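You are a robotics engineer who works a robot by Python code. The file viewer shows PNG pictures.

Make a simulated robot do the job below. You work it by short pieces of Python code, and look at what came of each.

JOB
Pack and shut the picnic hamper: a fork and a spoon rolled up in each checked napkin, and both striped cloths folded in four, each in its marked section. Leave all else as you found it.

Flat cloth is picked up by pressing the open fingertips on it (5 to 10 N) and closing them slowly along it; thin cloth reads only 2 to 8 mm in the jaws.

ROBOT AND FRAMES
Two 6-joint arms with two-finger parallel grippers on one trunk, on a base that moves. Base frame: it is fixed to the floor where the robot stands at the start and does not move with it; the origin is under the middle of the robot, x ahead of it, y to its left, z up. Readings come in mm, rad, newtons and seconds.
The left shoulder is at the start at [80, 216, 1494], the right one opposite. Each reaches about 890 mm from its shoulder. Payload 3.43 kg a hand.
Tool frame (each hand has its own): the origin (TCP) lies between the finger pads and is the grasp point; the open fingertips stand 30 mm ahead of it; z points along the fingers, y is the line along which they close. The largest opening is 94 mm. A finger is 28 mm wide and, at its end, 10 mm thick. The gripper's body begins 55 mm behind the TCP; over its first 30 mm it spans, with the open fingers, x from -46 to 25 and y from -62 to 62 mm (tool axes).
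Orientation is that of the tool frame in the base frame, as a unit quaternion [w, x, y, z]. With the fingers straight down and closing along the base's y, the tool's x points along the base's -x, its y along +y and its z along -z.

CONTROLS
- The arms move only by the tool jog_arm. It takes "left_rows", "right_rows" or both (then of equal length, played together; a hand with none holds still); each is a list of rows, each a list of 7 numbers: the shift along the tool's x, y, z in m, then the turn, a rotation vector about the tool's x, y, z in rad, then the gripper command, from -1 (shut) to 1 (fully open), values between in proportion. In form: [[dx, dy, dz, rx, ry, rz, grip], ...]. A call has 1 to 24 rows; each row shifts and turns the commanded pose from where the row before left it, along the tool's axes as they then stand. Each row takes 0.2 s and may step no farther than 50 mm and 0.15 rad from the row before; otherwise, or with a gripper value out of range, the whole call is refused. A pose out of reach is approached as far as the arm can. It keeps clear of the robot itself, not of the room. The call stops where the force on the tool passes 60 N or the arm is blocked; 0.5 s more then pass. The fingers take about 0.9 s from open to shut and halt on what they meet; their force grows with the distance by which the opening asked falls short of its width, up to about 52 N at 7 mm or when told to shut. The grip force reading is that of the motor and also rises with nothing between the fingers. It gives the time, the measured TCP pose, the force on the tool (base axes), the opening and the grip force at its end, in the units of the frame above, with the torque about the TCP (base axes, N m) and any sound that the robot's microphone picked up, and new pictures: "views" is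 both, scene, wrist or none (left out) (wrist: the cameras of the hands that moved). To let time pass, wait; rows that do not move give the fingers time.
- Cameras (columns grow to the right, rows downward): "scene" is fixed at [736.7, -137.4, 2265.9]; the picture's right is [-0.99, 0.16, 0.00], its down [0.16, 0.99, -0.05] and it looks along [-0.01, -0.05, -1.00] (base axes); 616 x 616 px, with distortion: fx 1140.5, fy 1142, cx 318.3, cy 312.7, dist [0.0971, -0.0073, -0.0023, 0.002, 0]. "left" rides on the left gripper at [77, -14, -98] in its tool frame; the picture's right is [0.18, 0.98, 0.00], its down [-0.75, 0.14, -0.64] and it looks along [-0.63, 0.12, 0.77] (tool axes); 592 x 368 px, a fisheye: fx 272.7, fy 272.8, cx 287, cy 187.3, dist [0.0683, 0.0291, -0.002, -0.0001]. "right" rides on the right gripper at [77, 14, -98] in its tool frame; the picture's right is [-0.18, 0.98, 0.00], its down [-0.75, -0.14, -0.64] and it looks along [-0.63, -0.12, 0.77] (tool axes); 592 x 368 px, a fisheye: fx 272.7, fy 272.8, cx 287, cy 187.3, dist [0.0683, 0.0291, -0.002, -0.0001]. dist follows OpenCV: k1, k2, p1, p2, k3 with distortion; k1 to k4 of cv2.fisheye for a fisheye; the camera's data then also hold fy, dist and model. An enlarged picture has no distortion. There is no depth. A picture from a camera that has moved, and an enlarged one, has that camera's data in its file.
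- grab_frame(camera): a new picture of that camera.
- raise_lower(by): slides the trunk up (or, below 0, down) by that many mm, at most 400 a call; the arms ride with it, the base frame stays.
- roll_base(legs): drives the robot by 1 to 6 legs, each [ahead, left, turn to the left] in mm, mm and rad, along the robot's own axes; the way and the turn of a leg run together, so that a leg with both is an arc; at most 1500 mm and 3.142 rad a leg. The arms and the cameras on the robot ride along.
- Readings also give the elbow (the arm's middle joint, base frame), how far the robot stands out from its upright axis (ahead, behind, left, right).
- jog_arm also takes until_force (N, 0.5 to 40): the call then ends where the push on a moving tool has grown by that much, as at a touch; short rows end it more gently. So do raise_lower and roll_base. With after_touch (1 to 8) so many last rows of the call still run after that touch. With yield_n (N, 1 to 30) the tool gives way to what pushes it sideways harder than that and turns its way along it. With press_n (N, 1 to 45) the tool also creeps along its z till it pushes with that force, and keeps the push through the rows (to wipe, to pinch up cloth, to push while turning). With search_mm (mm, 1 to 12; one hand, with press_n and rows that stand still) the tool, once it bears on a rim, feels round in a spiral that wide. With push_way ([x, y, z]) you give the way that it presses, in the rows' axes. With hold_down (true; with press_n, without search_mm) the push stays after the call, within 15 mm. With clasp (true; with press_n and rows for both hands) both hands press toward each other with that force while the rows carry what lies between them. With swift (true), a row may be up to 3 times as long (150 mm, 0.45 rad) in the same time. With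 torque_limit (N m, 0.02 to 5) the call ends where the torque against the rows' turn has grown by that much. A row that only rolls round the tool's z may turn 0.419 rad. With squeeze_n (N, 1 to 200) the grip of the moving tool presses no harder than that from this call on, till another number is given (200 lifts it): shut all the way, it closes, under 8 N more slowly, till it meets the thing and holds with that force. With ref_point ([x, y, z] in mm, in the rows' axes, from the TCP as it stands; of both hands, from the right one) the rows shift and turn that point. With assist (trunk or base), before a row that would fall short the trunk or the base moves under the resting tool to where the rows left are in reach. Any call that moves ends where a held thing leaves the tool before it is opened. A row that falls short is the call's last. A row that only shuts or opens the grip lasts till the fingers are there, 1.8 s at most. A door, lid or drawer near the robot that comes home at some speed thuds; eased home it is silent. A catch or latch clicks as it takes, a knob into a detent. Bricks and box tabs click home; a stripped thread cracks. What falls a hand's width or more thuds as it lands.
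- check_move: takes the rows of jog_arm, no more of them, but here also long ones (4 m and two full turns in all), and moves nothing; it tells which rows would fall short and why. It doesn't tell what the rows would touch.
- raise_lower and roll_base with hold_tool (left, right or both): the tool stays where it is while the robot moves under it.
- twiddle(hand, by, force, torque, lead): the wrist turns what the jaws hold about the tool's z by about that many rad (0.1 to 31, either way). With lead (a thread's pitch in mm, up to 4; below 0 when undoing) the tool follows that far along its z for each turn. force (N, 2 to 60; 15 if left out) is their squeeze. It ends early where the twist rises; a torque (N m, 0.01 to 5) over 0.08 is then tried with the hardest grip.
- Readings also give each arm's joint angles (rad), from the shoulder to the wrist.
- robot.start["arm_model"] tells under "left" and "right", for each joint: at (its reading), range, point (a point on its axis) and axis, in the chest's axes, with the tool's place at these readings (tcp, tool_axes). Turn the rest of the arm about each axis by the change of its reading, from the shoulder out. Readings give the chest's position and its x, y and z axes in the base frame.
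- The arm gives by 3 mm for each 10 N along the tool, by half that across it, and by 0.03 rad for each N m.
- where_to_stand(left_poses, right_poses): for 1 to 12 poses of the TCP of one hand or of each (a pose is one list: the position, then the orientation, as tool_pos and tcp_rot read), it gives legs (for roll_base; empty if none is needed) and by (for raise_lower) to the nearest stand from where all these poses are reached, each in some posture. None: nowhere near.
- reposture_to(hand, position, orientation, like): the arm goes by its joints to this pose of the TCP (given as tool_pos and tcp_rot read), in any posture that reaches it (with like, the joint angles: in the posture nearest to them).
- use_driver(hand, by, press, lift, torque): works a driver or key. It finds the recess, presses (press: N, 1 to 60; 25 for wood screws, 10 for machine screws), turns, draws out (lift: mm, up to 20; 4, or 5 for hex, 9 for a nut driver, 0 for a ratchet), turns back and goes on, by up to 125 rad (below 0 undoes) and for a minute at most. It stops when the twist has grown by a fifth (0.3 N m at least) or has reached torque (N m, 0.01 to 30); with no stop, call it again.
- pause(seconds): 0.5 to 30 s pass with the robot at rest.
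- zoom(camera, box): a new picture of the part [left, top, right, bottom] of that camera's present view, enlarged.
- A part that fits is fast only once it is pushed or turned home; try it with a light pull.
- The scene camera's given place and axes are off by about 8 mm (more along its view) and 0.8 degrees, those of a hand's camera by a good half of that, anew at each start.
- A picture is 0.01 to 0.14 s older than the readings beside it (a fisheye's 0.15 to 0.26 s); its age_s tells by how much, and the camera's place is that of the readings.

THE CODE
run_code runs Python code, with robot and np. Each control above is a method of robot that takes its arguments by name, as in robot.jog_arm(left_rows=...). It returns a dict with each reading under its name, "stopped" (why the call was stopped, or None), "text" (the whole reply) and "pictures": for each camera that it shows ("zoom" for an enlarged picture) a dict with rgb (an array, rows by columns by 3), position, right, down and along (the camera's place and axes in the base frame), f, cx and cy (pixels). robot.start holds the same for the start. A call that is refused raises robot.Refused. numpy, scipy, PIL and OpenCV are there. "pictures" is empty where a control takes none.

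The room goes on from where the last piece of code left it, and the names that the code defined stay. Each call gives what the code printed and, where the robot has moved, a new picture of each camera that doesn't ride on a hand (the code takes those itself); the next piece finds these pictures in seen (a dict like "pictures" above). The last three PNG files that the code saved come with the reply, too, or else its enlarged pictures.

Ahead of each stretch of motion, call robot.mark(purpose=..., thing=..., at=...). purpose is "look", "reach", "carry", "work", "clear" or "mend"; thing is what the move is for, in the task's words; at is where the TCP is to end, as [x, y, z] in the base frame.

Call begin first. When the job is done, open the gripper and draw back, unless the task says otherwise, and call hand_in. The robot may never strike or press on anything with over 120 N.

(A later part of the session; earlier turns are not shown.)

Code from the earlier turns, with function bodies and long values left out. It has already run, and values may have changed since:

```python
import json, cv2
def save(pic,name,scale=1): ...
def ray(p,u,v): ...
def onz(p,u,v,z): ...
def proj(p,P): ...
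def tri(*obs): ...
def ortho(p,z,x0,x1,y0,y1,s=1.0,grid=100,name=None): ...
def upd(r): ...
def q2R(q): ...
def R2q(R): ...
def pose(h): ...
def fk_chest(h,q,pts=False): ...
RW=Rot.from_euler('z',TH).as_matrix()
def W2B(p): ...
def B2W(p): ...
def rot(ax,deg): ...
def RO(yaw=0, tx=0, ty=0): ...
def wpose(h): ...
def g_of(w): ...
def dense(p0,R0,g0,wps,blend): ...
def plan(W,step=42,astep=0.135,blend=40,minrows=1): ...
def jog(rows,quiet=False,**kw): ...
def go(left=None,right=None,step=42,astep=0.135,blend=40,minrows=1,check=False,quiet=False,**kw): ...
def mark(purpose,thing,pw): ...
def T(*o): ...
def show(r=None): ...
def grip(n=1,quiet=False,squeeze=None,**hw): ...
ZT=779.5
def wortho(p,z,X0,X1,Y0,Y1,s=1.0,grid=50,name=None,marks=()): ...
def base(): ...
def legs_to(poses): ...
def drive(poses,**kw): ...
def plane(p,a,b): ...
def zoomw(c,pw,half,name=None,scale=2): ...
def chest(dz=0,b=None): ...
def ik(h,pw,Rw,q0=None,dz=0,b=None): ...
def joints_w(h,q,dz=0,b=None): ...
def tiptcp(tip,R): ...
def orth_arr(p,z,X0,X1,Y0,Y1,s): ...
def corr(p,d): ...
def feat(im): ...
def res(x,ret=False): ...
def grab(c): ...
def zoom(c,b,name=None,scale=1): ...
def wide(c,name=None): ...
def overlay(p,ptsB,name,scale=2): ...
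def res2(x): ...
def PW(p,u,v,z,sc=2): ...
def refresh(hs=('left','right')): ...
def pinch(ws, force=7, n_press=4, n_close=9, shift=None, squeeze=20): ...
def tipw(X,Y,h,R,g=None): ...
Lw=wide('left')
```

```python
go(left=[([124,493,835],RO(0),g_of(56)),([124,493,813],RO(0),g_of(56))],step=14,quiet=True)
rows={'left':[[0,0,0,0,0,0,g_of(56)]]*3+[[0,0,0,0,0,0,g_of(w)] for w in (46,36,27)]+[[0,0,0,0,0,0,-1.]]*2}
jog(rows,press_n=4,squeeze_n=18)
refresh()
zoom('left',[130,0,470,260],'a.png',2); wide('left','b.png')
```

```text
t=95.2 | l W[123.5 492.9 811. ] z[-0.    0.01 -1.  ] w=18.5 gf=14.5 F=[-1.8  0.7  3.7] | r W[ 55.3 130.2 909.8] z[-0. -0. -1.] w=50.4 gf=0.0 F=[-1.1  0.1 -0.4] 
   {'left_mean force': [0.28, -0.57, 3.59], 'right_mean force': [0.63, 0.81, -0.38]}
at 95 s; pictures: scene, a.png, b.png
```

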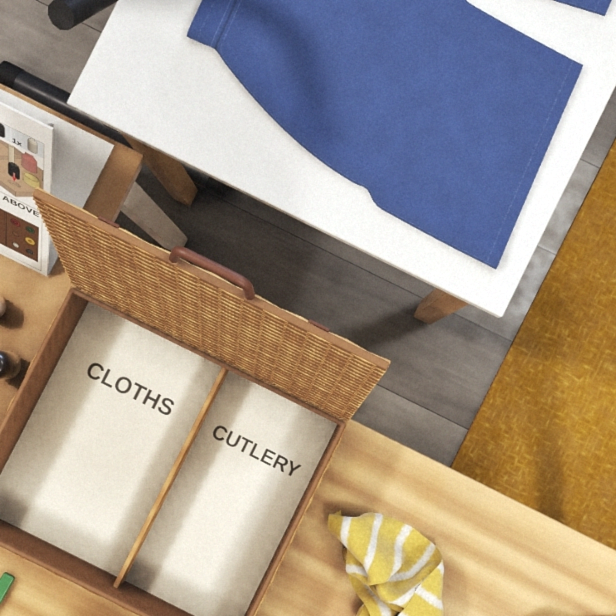

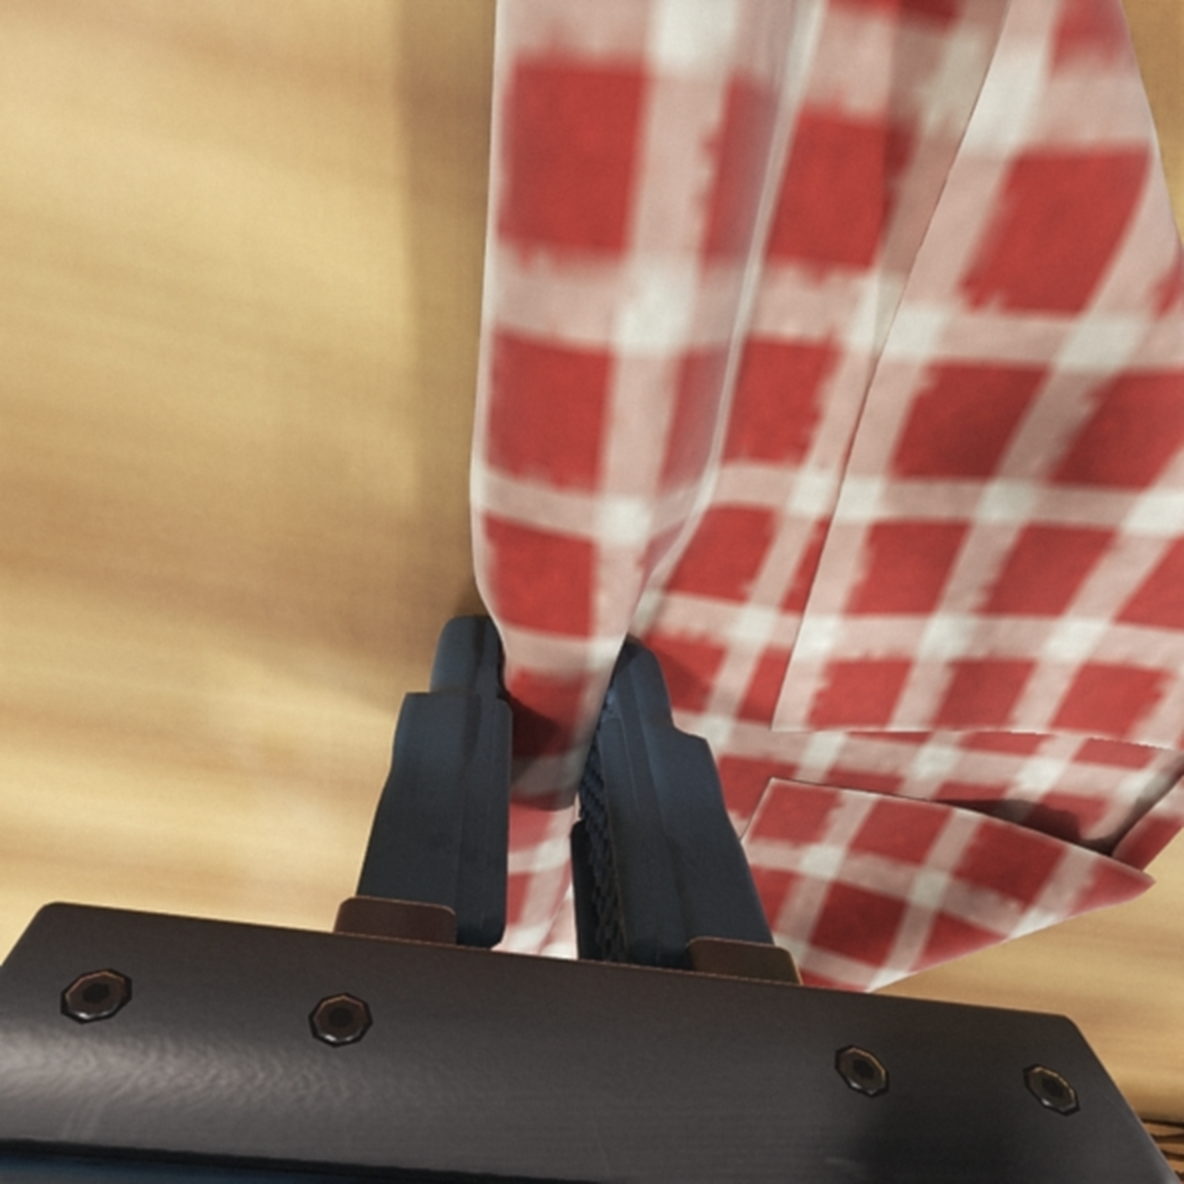

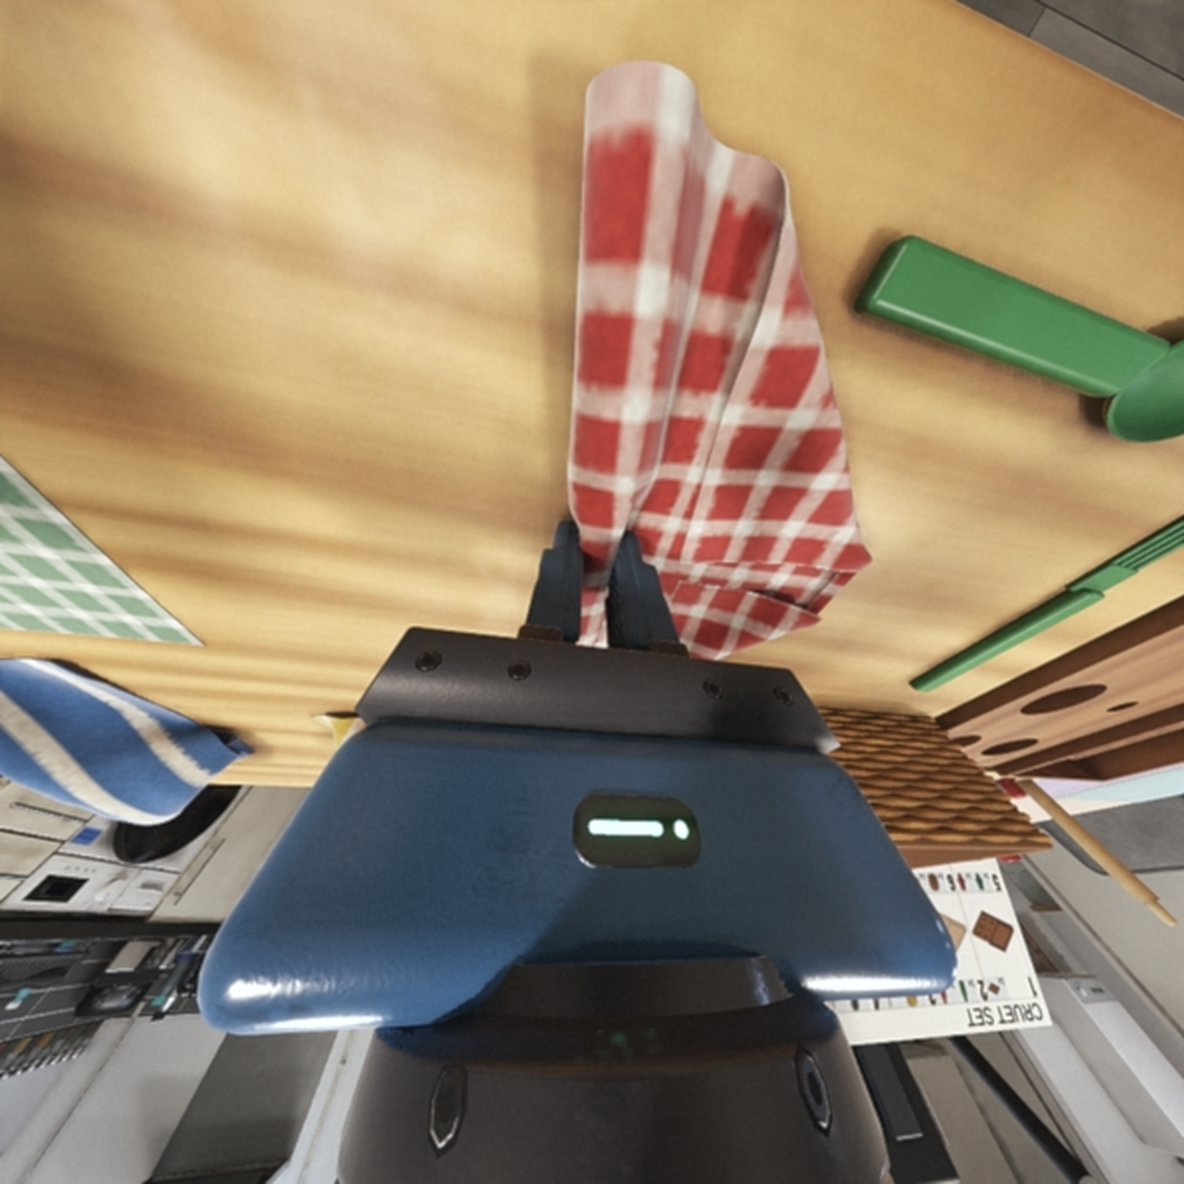

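```python
mark('work','red napkin roll',[180,378,815])
wp=[tipw(118,500,60,RO(0)),tipw(95,480,150,RO(-25)),tipw(45,385,182,RO(-90,ty=-10))]
go(left=wp,check=True)
go(left=wp,step=22,astep=0.1)
refresh()
wide('left','a.png'); wide('right','b.png')
```

```text
14 every row is in reach
t=99.4 | l W[ 40.7 386.4 990.5] z[ 0.16 -0.01 -0.99] w=18.5 gf=15.0 F=[ 0.8  0.4 -1.3] | r W[ 55.5 130.1 909.7] z[-0. -0. -1.] w=50.4 gf=0.1 F=[-1.   0.5 -0.6]
at 101 s; pictures: scene, a.png, b.png
```

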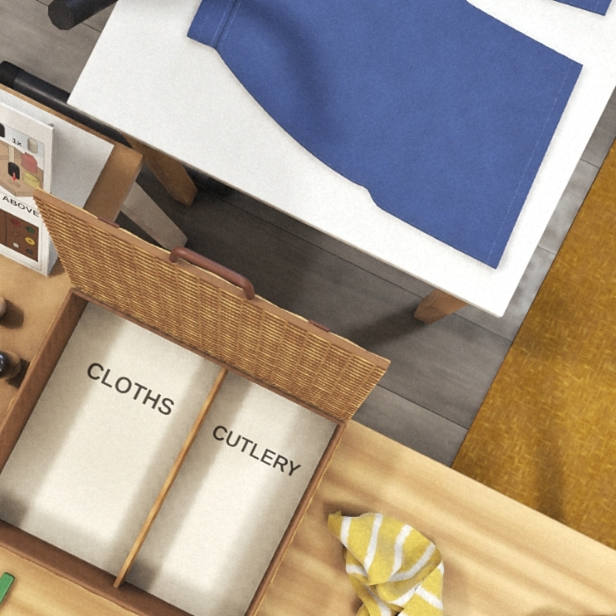

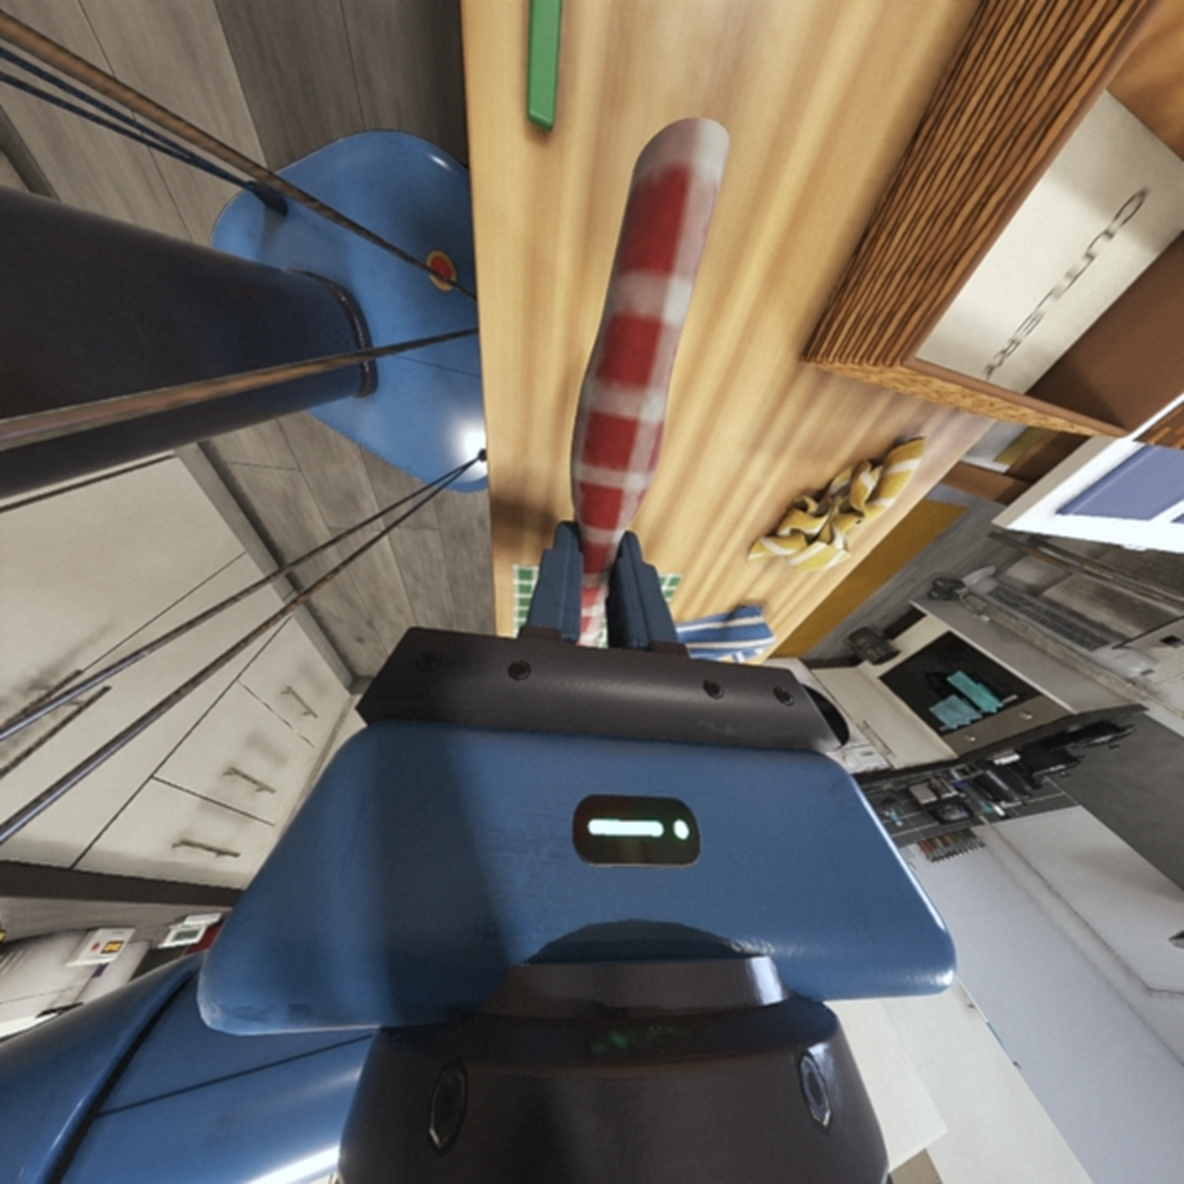

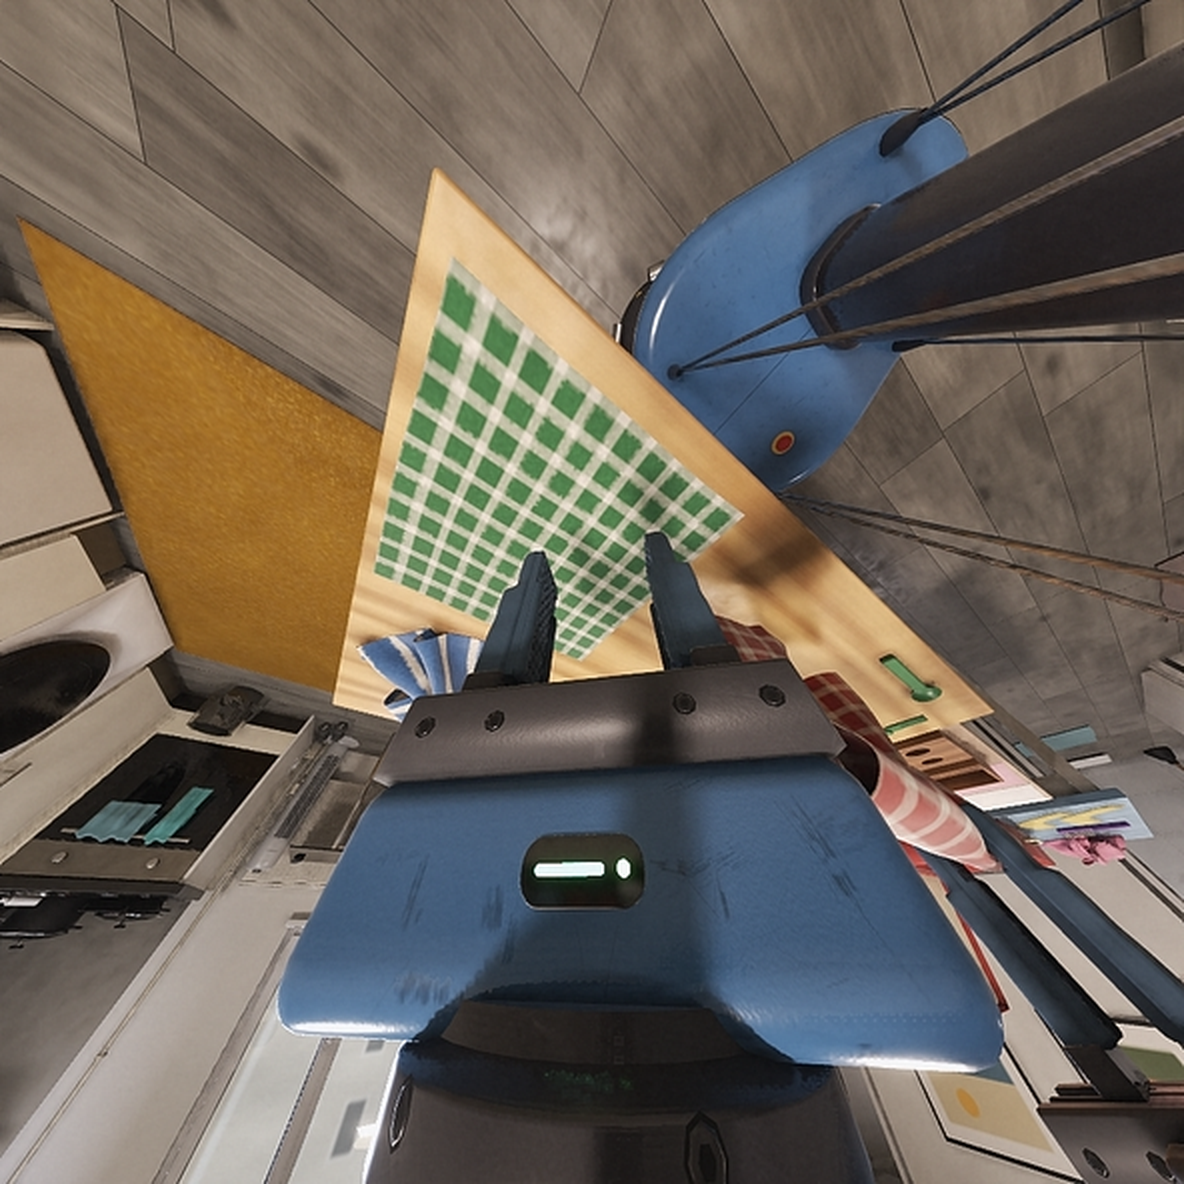

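```python
mark('look','red napkin roll',[130,140,950])
wp=[([130,140,950],RO(75,tx=35),g_of(40))]
go(right=wp,check=True)
go(right=wp)
refresh()
wide('right','a.png'); zoomw('right',[45,385,890],190,'b.png')
```

```text
6 every row is in reach
t=102.6 | l W[ 40.3 386.9 990.8] z[ 0.17 -0.   -0.99] w=18.5 gf=13.9 F=[-1.   2.3 -0.8] | r W[129.8 141.3 949.2] z[-0.    0.57 -0.82] w=40.2 gf=0.0 F=[-1.1  3.5  0.9]
at 103 s; pictures: scene, a.png, b.png
```

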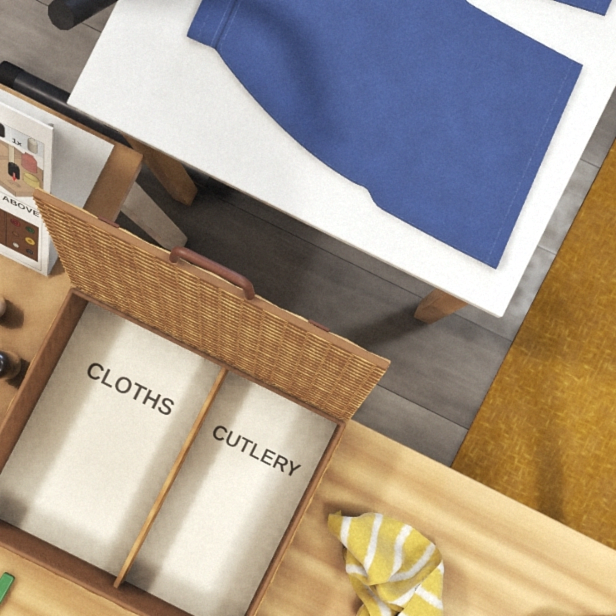

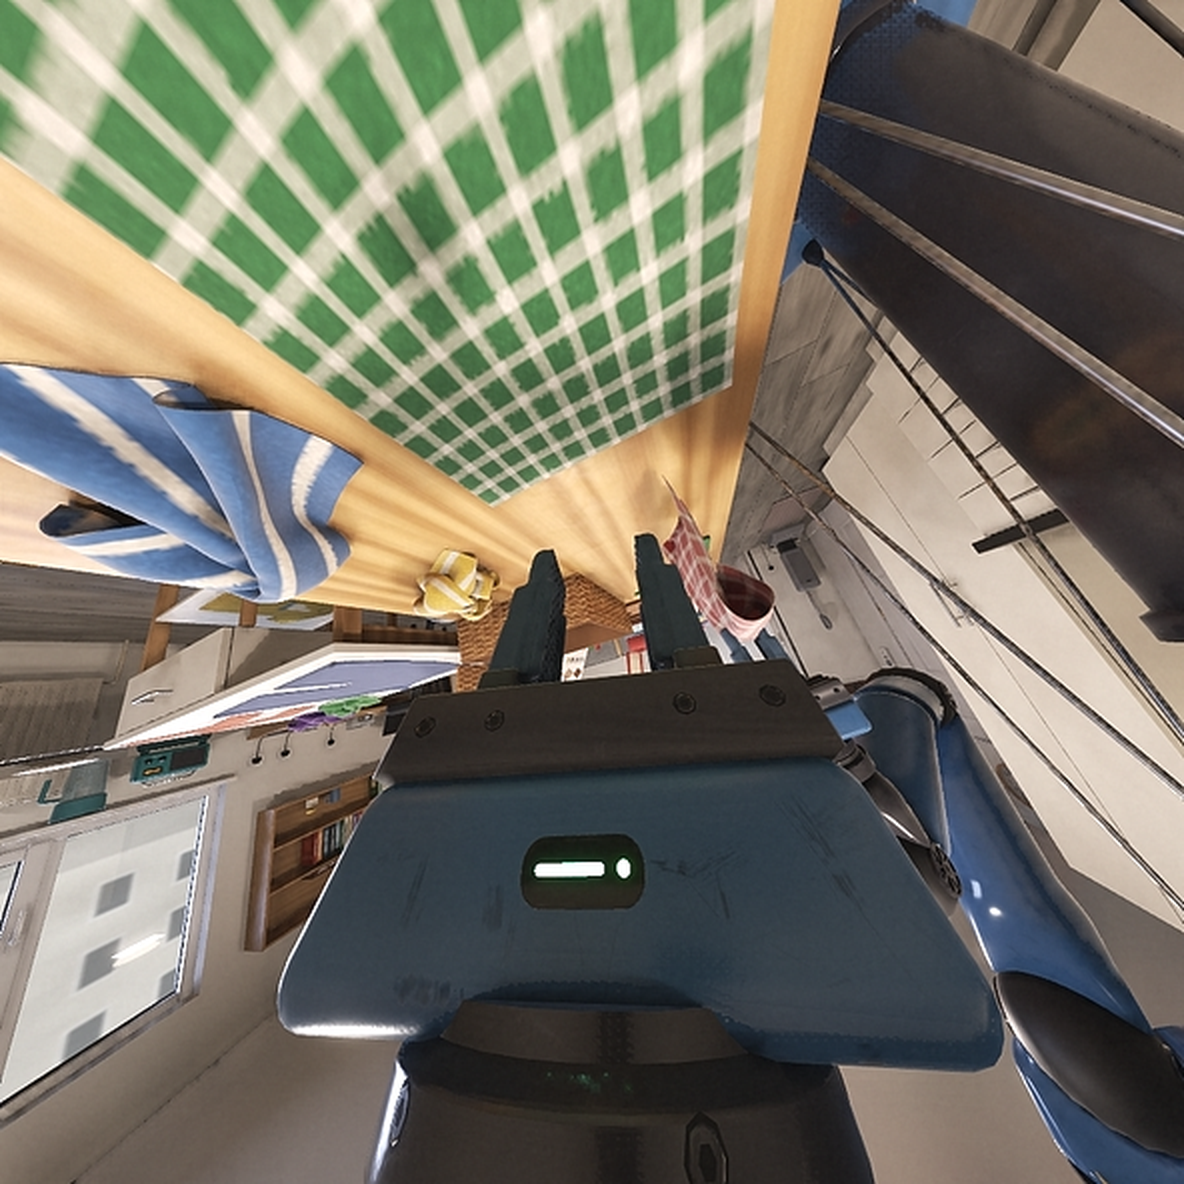

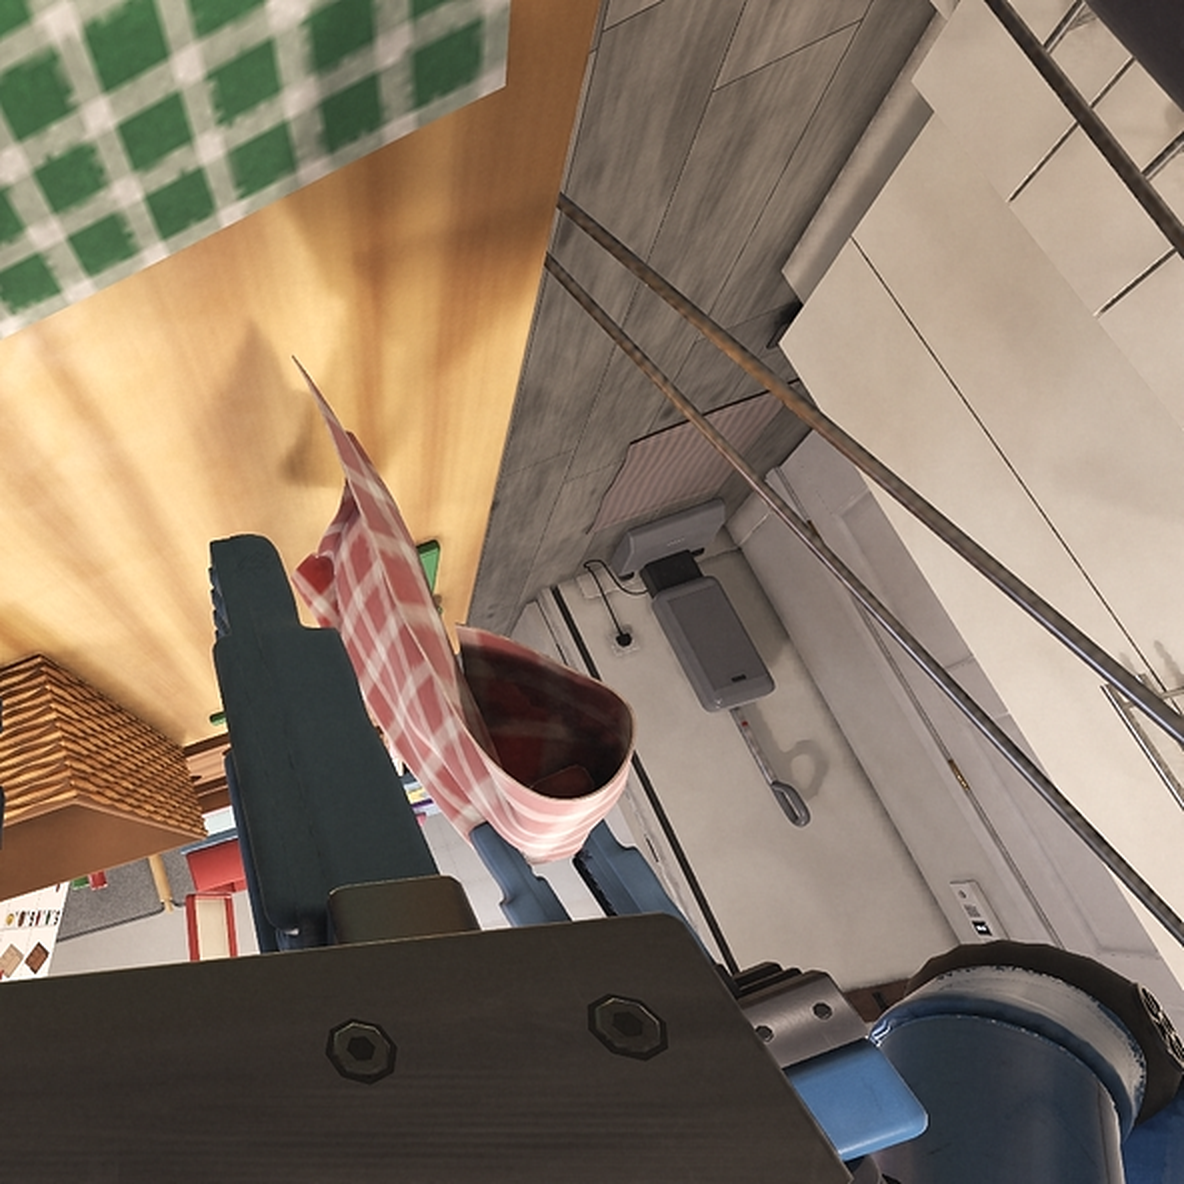

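```python
def view(p,target,half,name=None,n=900,up=(0,0,1)):
    # upright virtual pinhole view of picture p about a work-frame point
    o=np.array(p['position']); a=W2B(target)-o; dist=np.linalg.norm(a); a/=dist
    upb=RW@np.array(up,float)
    if abs(a@upb)>0.95: upb=RW@np.array([1.,0,0])
    r=np.cross(a,upb); r/=np.linalg.norm(r); d=np.cross(a,r); f=n/2*dist/half
    u,v=np.meshgrid(np.arange(n)-n/2,np.arange(n)-n/2)
    D=a+u[...,None]/f*r+v[...,None]/f*d
    uv=proj(p,o+D*100).astype(np.float32)
    if p.get('model')!='fisheye': uv[(D@np.array(p['along']))<=0.01]=-100
    q=dict(rgb=cv2.remap(p['rgb'],uv[...,0],uv[...,1],cv2.INTER_CUBIC),position=o,right=r,down=d,along=a,f=f,cx=n/2,cy=n/2)
    if name: save(q,name)
    return q
def look(c,target,half,name=None,n=900,up=(0,0,1)):
    try: z=zoomw(c,target,half)
    except robot.Refused: z=wide(c)
    return view(z,target,half,name,n,up)
V=look('right',[50,385,880],110,'a.png')
```

```text
at 103 s; pictures: a.png
```

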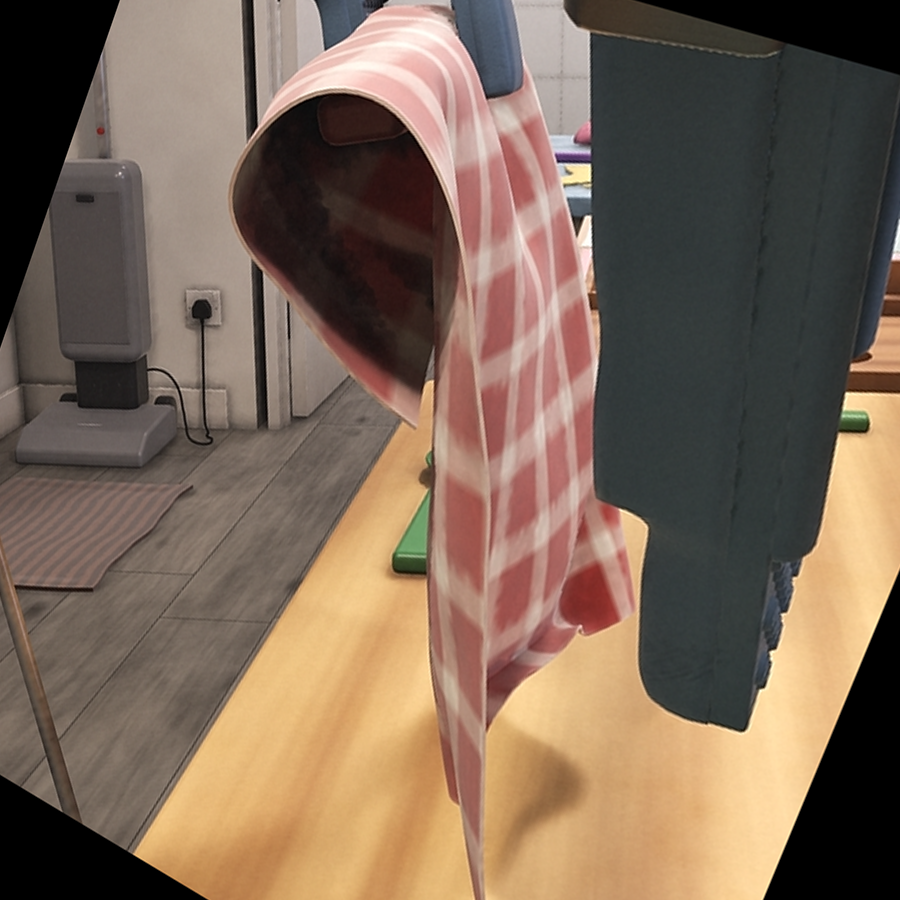

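```python
mark('work','red napkin roll',[185,380,815])
go(left=[tipw(15,382,168,RO(-90,ty=-10)),tipw(60,380,135,RO(-90,ty=-14)),tipw(125,380,90,RO(-90,ty=-20)),tipw(172,380,52,RO(-90,ty=-25))],step=16,blend=15)
refresh()
V=look('right',[130,380,815],130,'a.png'); wide('left','b.png')
```

```text
t=106.3 | l W[160.3 381.1 858.4] z[ 0.42  0.   -0.91] w=18.5 gf=14.6 F=[-2.1  1.1  0.3] | r W[129.8 141.2 949. ] z[-0.    0.57 -0.82] w=40.2 gf=0.1 F=[-0.7  3.8  0.9]
at 106 s; pictures: scene, a.png, b.png
```

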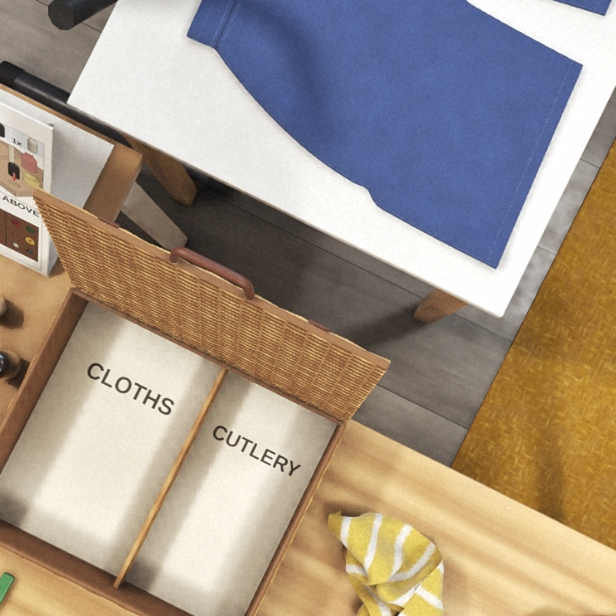

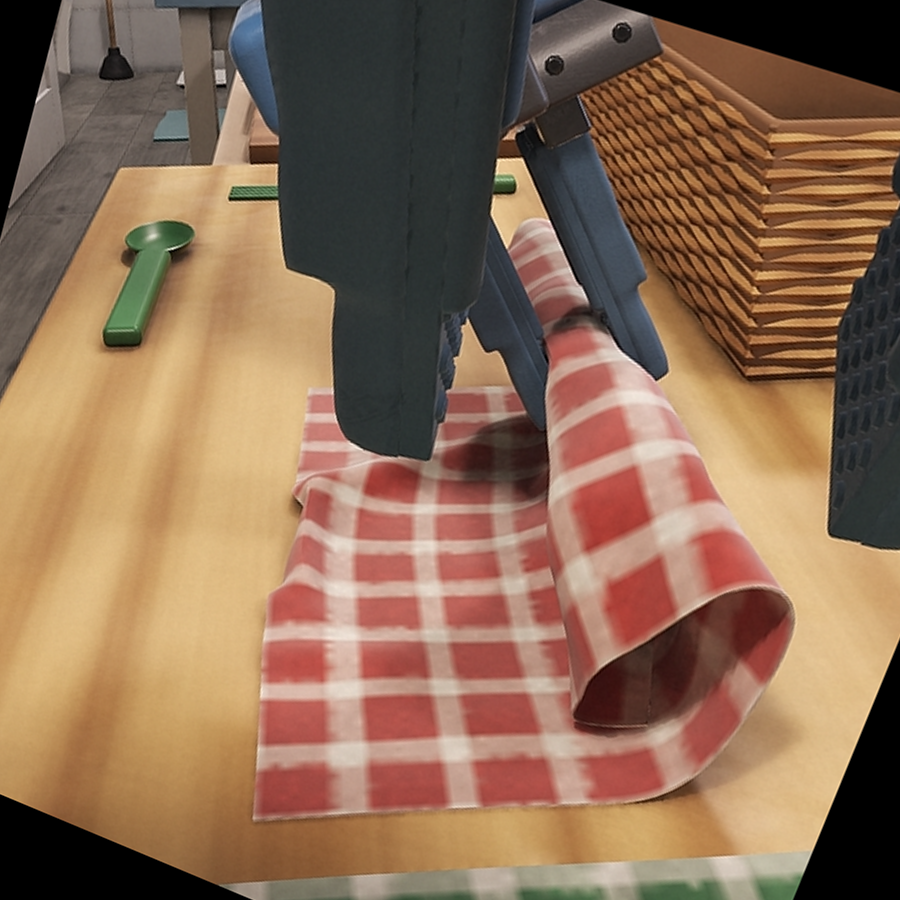

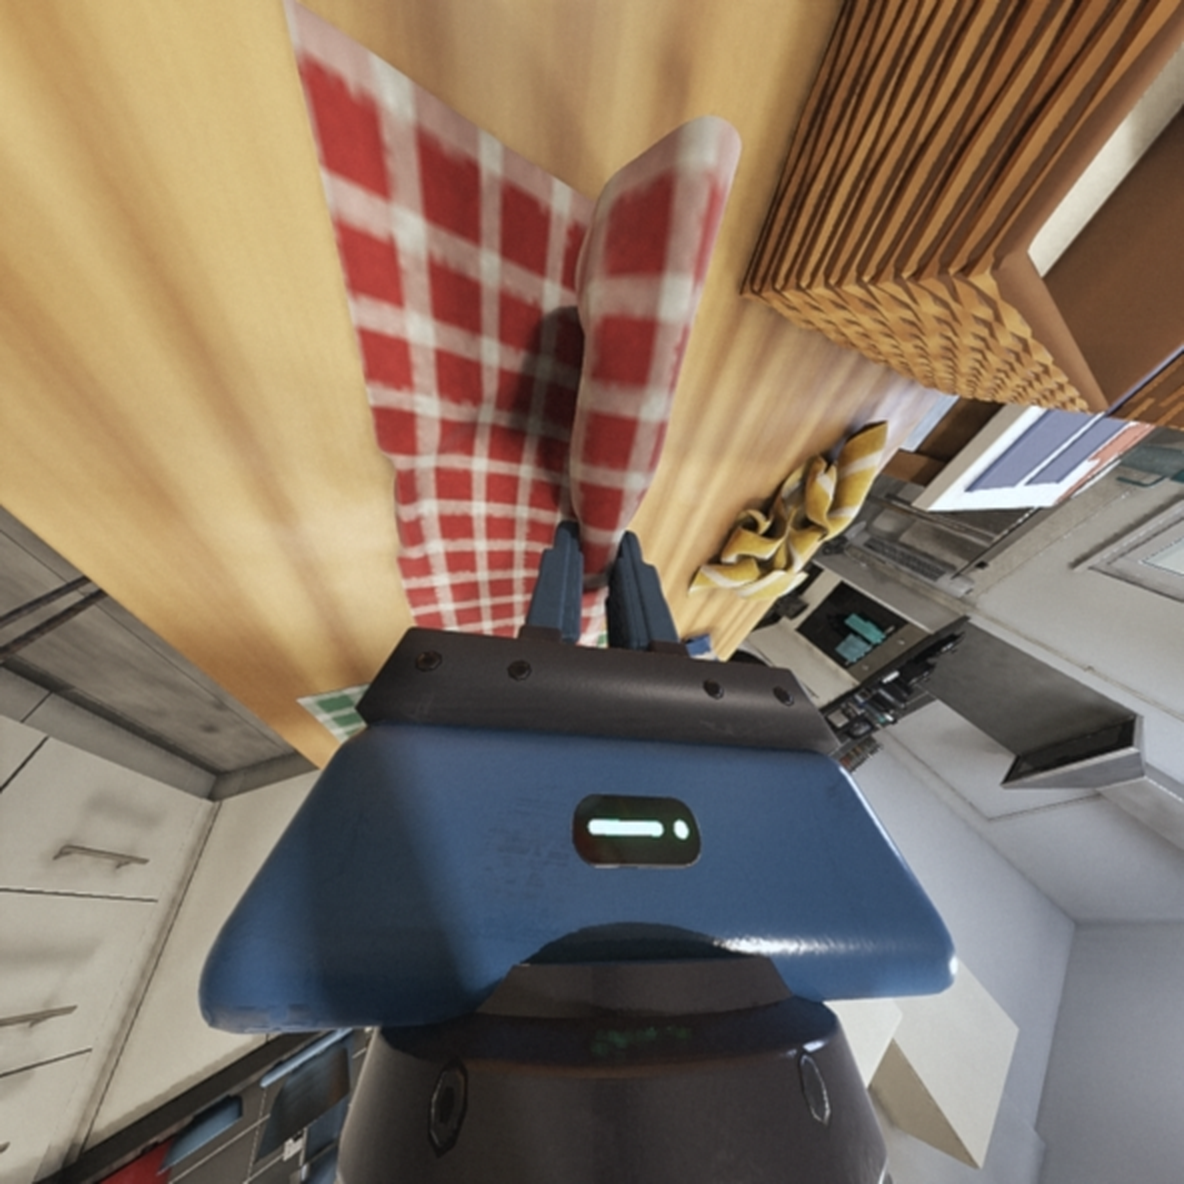

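```python
go(left=[tipw(186,380,25,RO(-90,ty=-20)),tipw(194,380,7,RO(-90,ty=-10))],step=10,quiet=True)
V=look('right',[170,300,795],90,'a.png')
grip(left=36,quiet=True)
mark('reach','red checked napkin',[75,455,860])
go(left=[tipw(186,382,60,RO(-90,ty=-8)),([90,460,890],RO(-90),g_of(40))],step=30,blend=25)
refresh()
V=look('right',[150,340,795],120,'b.png'); Lw=wide('left')
wortho(Lw,ZT+2,-30,280,220,560,3,grid=10,name='c.png')
```

```text
t=110.7 | l W[ 89.1 459.  890.3] z[ 0.01  0.   -1.  ] w=38.5 gf=0.0 F=[ 0.4  0.3 -0.6] | r W[130.  141.1 948.9] z[-0.    0.57 -0.82] w=40.2 gf=0.0 F=[-0.9  4.5  0.6]
at 111 s; pictures: scene, a.png, b.png, c.png
```

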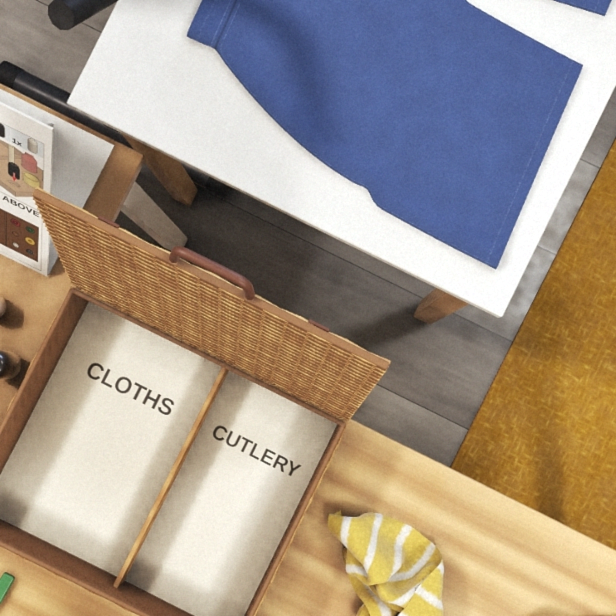

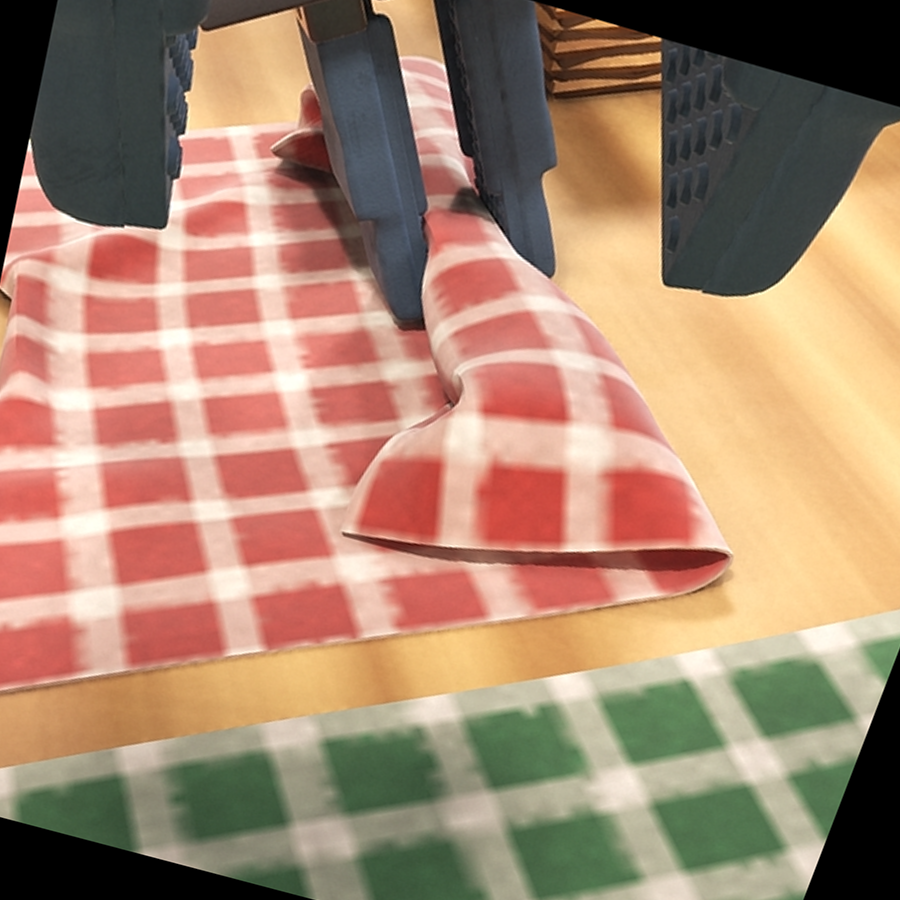

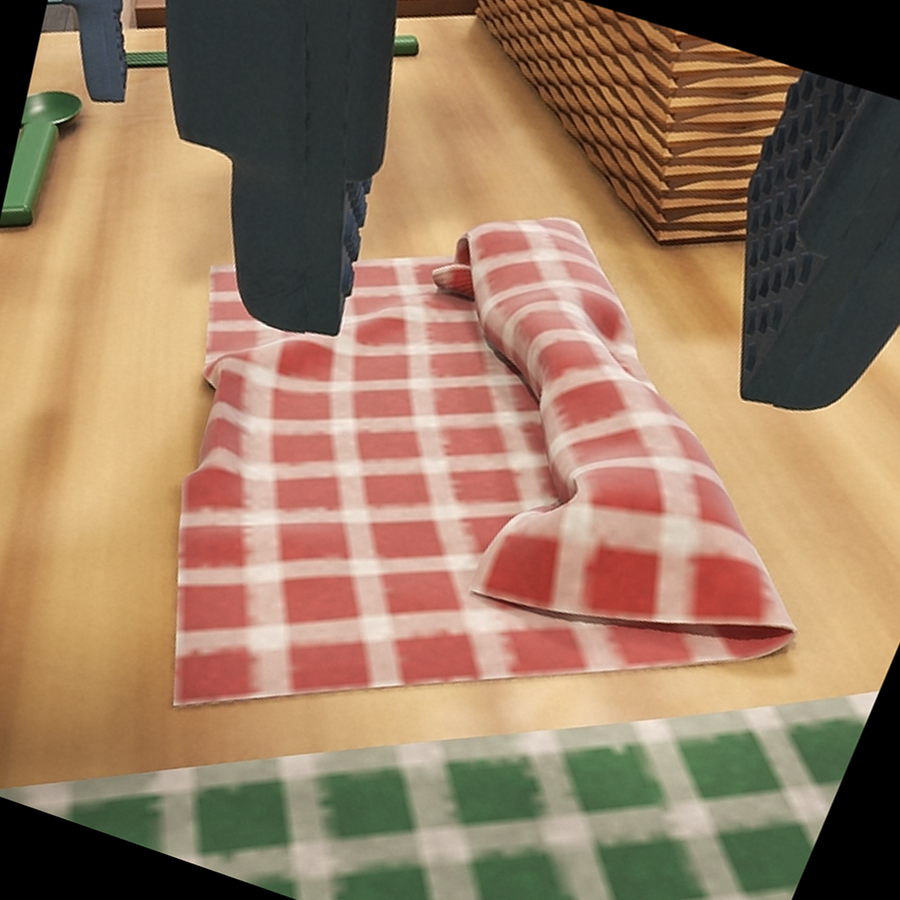

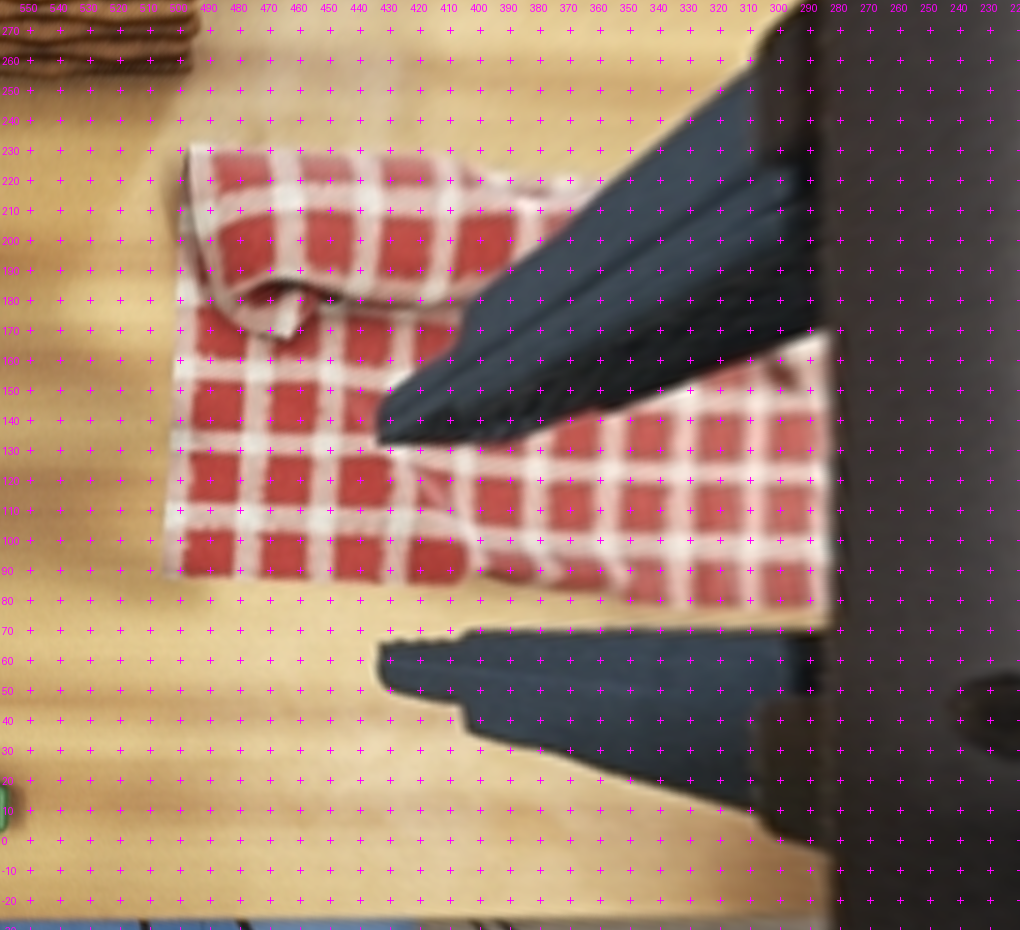

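```python
mark('reach','red checked napkin',[84,458,811])
go(left=[([86,458,870],RO(-92)),([84,458,845],RO(-93.7),g_of(40))],right=[([90,270,900],RO(84,tx=8)),([74,302,845],RO(86.3),g_of(40))],step=35)
refresh()
wortho(wide('left'),ZT+2,30,260,330,540,3.5,grid=10,name='a.png'); wortho(wide('right'),ZT+2,30,260,220,430,3.5,grid=10,name='b.png')
```

```text
t=112.7 | l W[ 85.1 458.7 845.5] z[-0.01  0.01 -1.  ] w=38.5 gf=0.0 F=[-1.6 -0.5 -1.7] | r W[ 73.3 303.  845. ] z[ 0.  0. -1.] w=40.2 gf=0.0 F=[-1.5  0.   1.5]
at 113 s; pictures: scene, a.png, b.png
```

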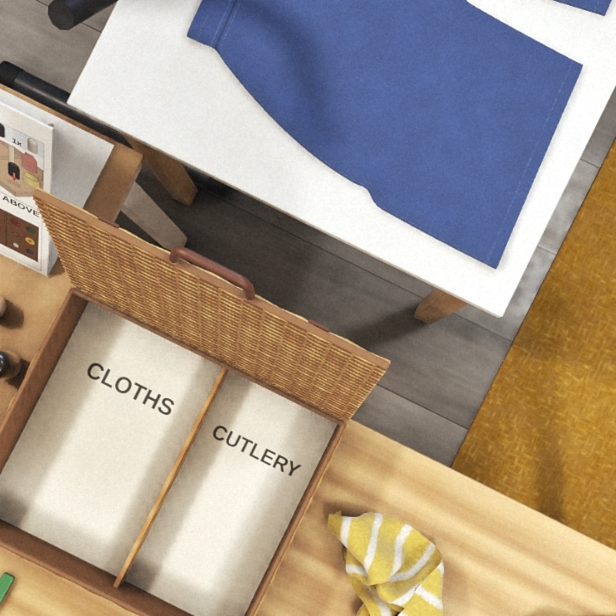

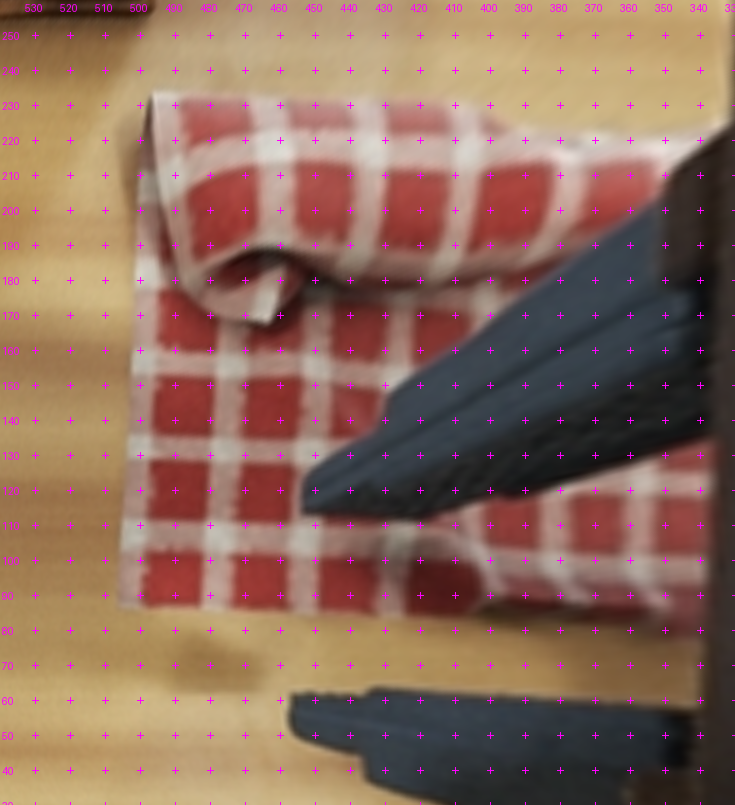

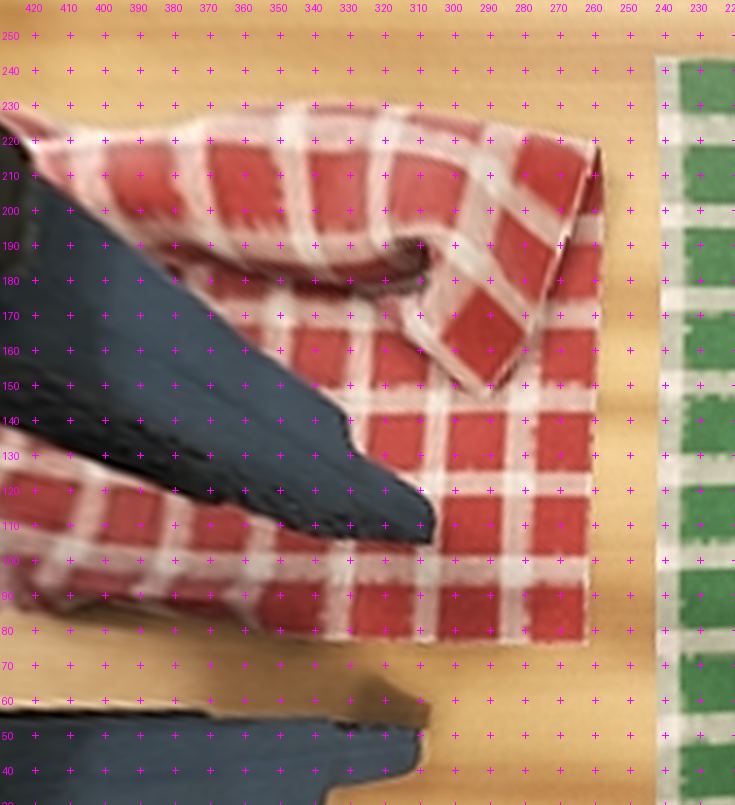

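```python
go(left=[([86,459,812.5],RO(-93.5),g_of(36))],right=[([77,303,812.5],RO(86.5),g_of(36))],step=14,quiet=True)
pinch({'left':36,'right':36},n_press=3,n_close=5)
refresh()
mark('work','red checked napkin',[220,459,835])
RL,RR_=RO(-92),RO(88)
go(left=[tipw(96,459,40,RL),tipw(130,459,72,RL),tipw(170,459,78,RL),tipw(200,459,62,RL)],
   right=[tipw(88,303,40,RR_),tipw(124,303,74,RR_),tipw(166,303,82,RR_),tipw(198,303,65,RR_)],step=12)
refresh()
wide('left','a.png'); wide('right','b.png')
```

```text
t=118.1 | l W[ 88.2 458.6 811. ] z[ 0.01  0.   -1.  ] w=2.1 gf=26.3 F=[ 3.3 -1.   7.3] | r W[ 77.6 305.4 810.9] z[ 0.01 -0.   -1.  ] w=1.8 gf=21.4 F=[-1.6 -0.3  7.8] 
   {'left_mean force': [-0.52, -0.6, 6.1], 'right_mean force': [0.82, 0.71, 6.44]}
t=121.5 | l W[200.6 459.8 867.2] z[-0.01  0.01 -1.  ] w=2.1 gf=26.5 F=[-0.3 -2.3  0. ] | r W[198.  304.7 870.6] z[-0.01 -0.   -1.  ] w=1.8 gf=21.3 F=[-1.5  0.8 -1.3]
at 122 s; pictures: scene, a.png, b.png
```

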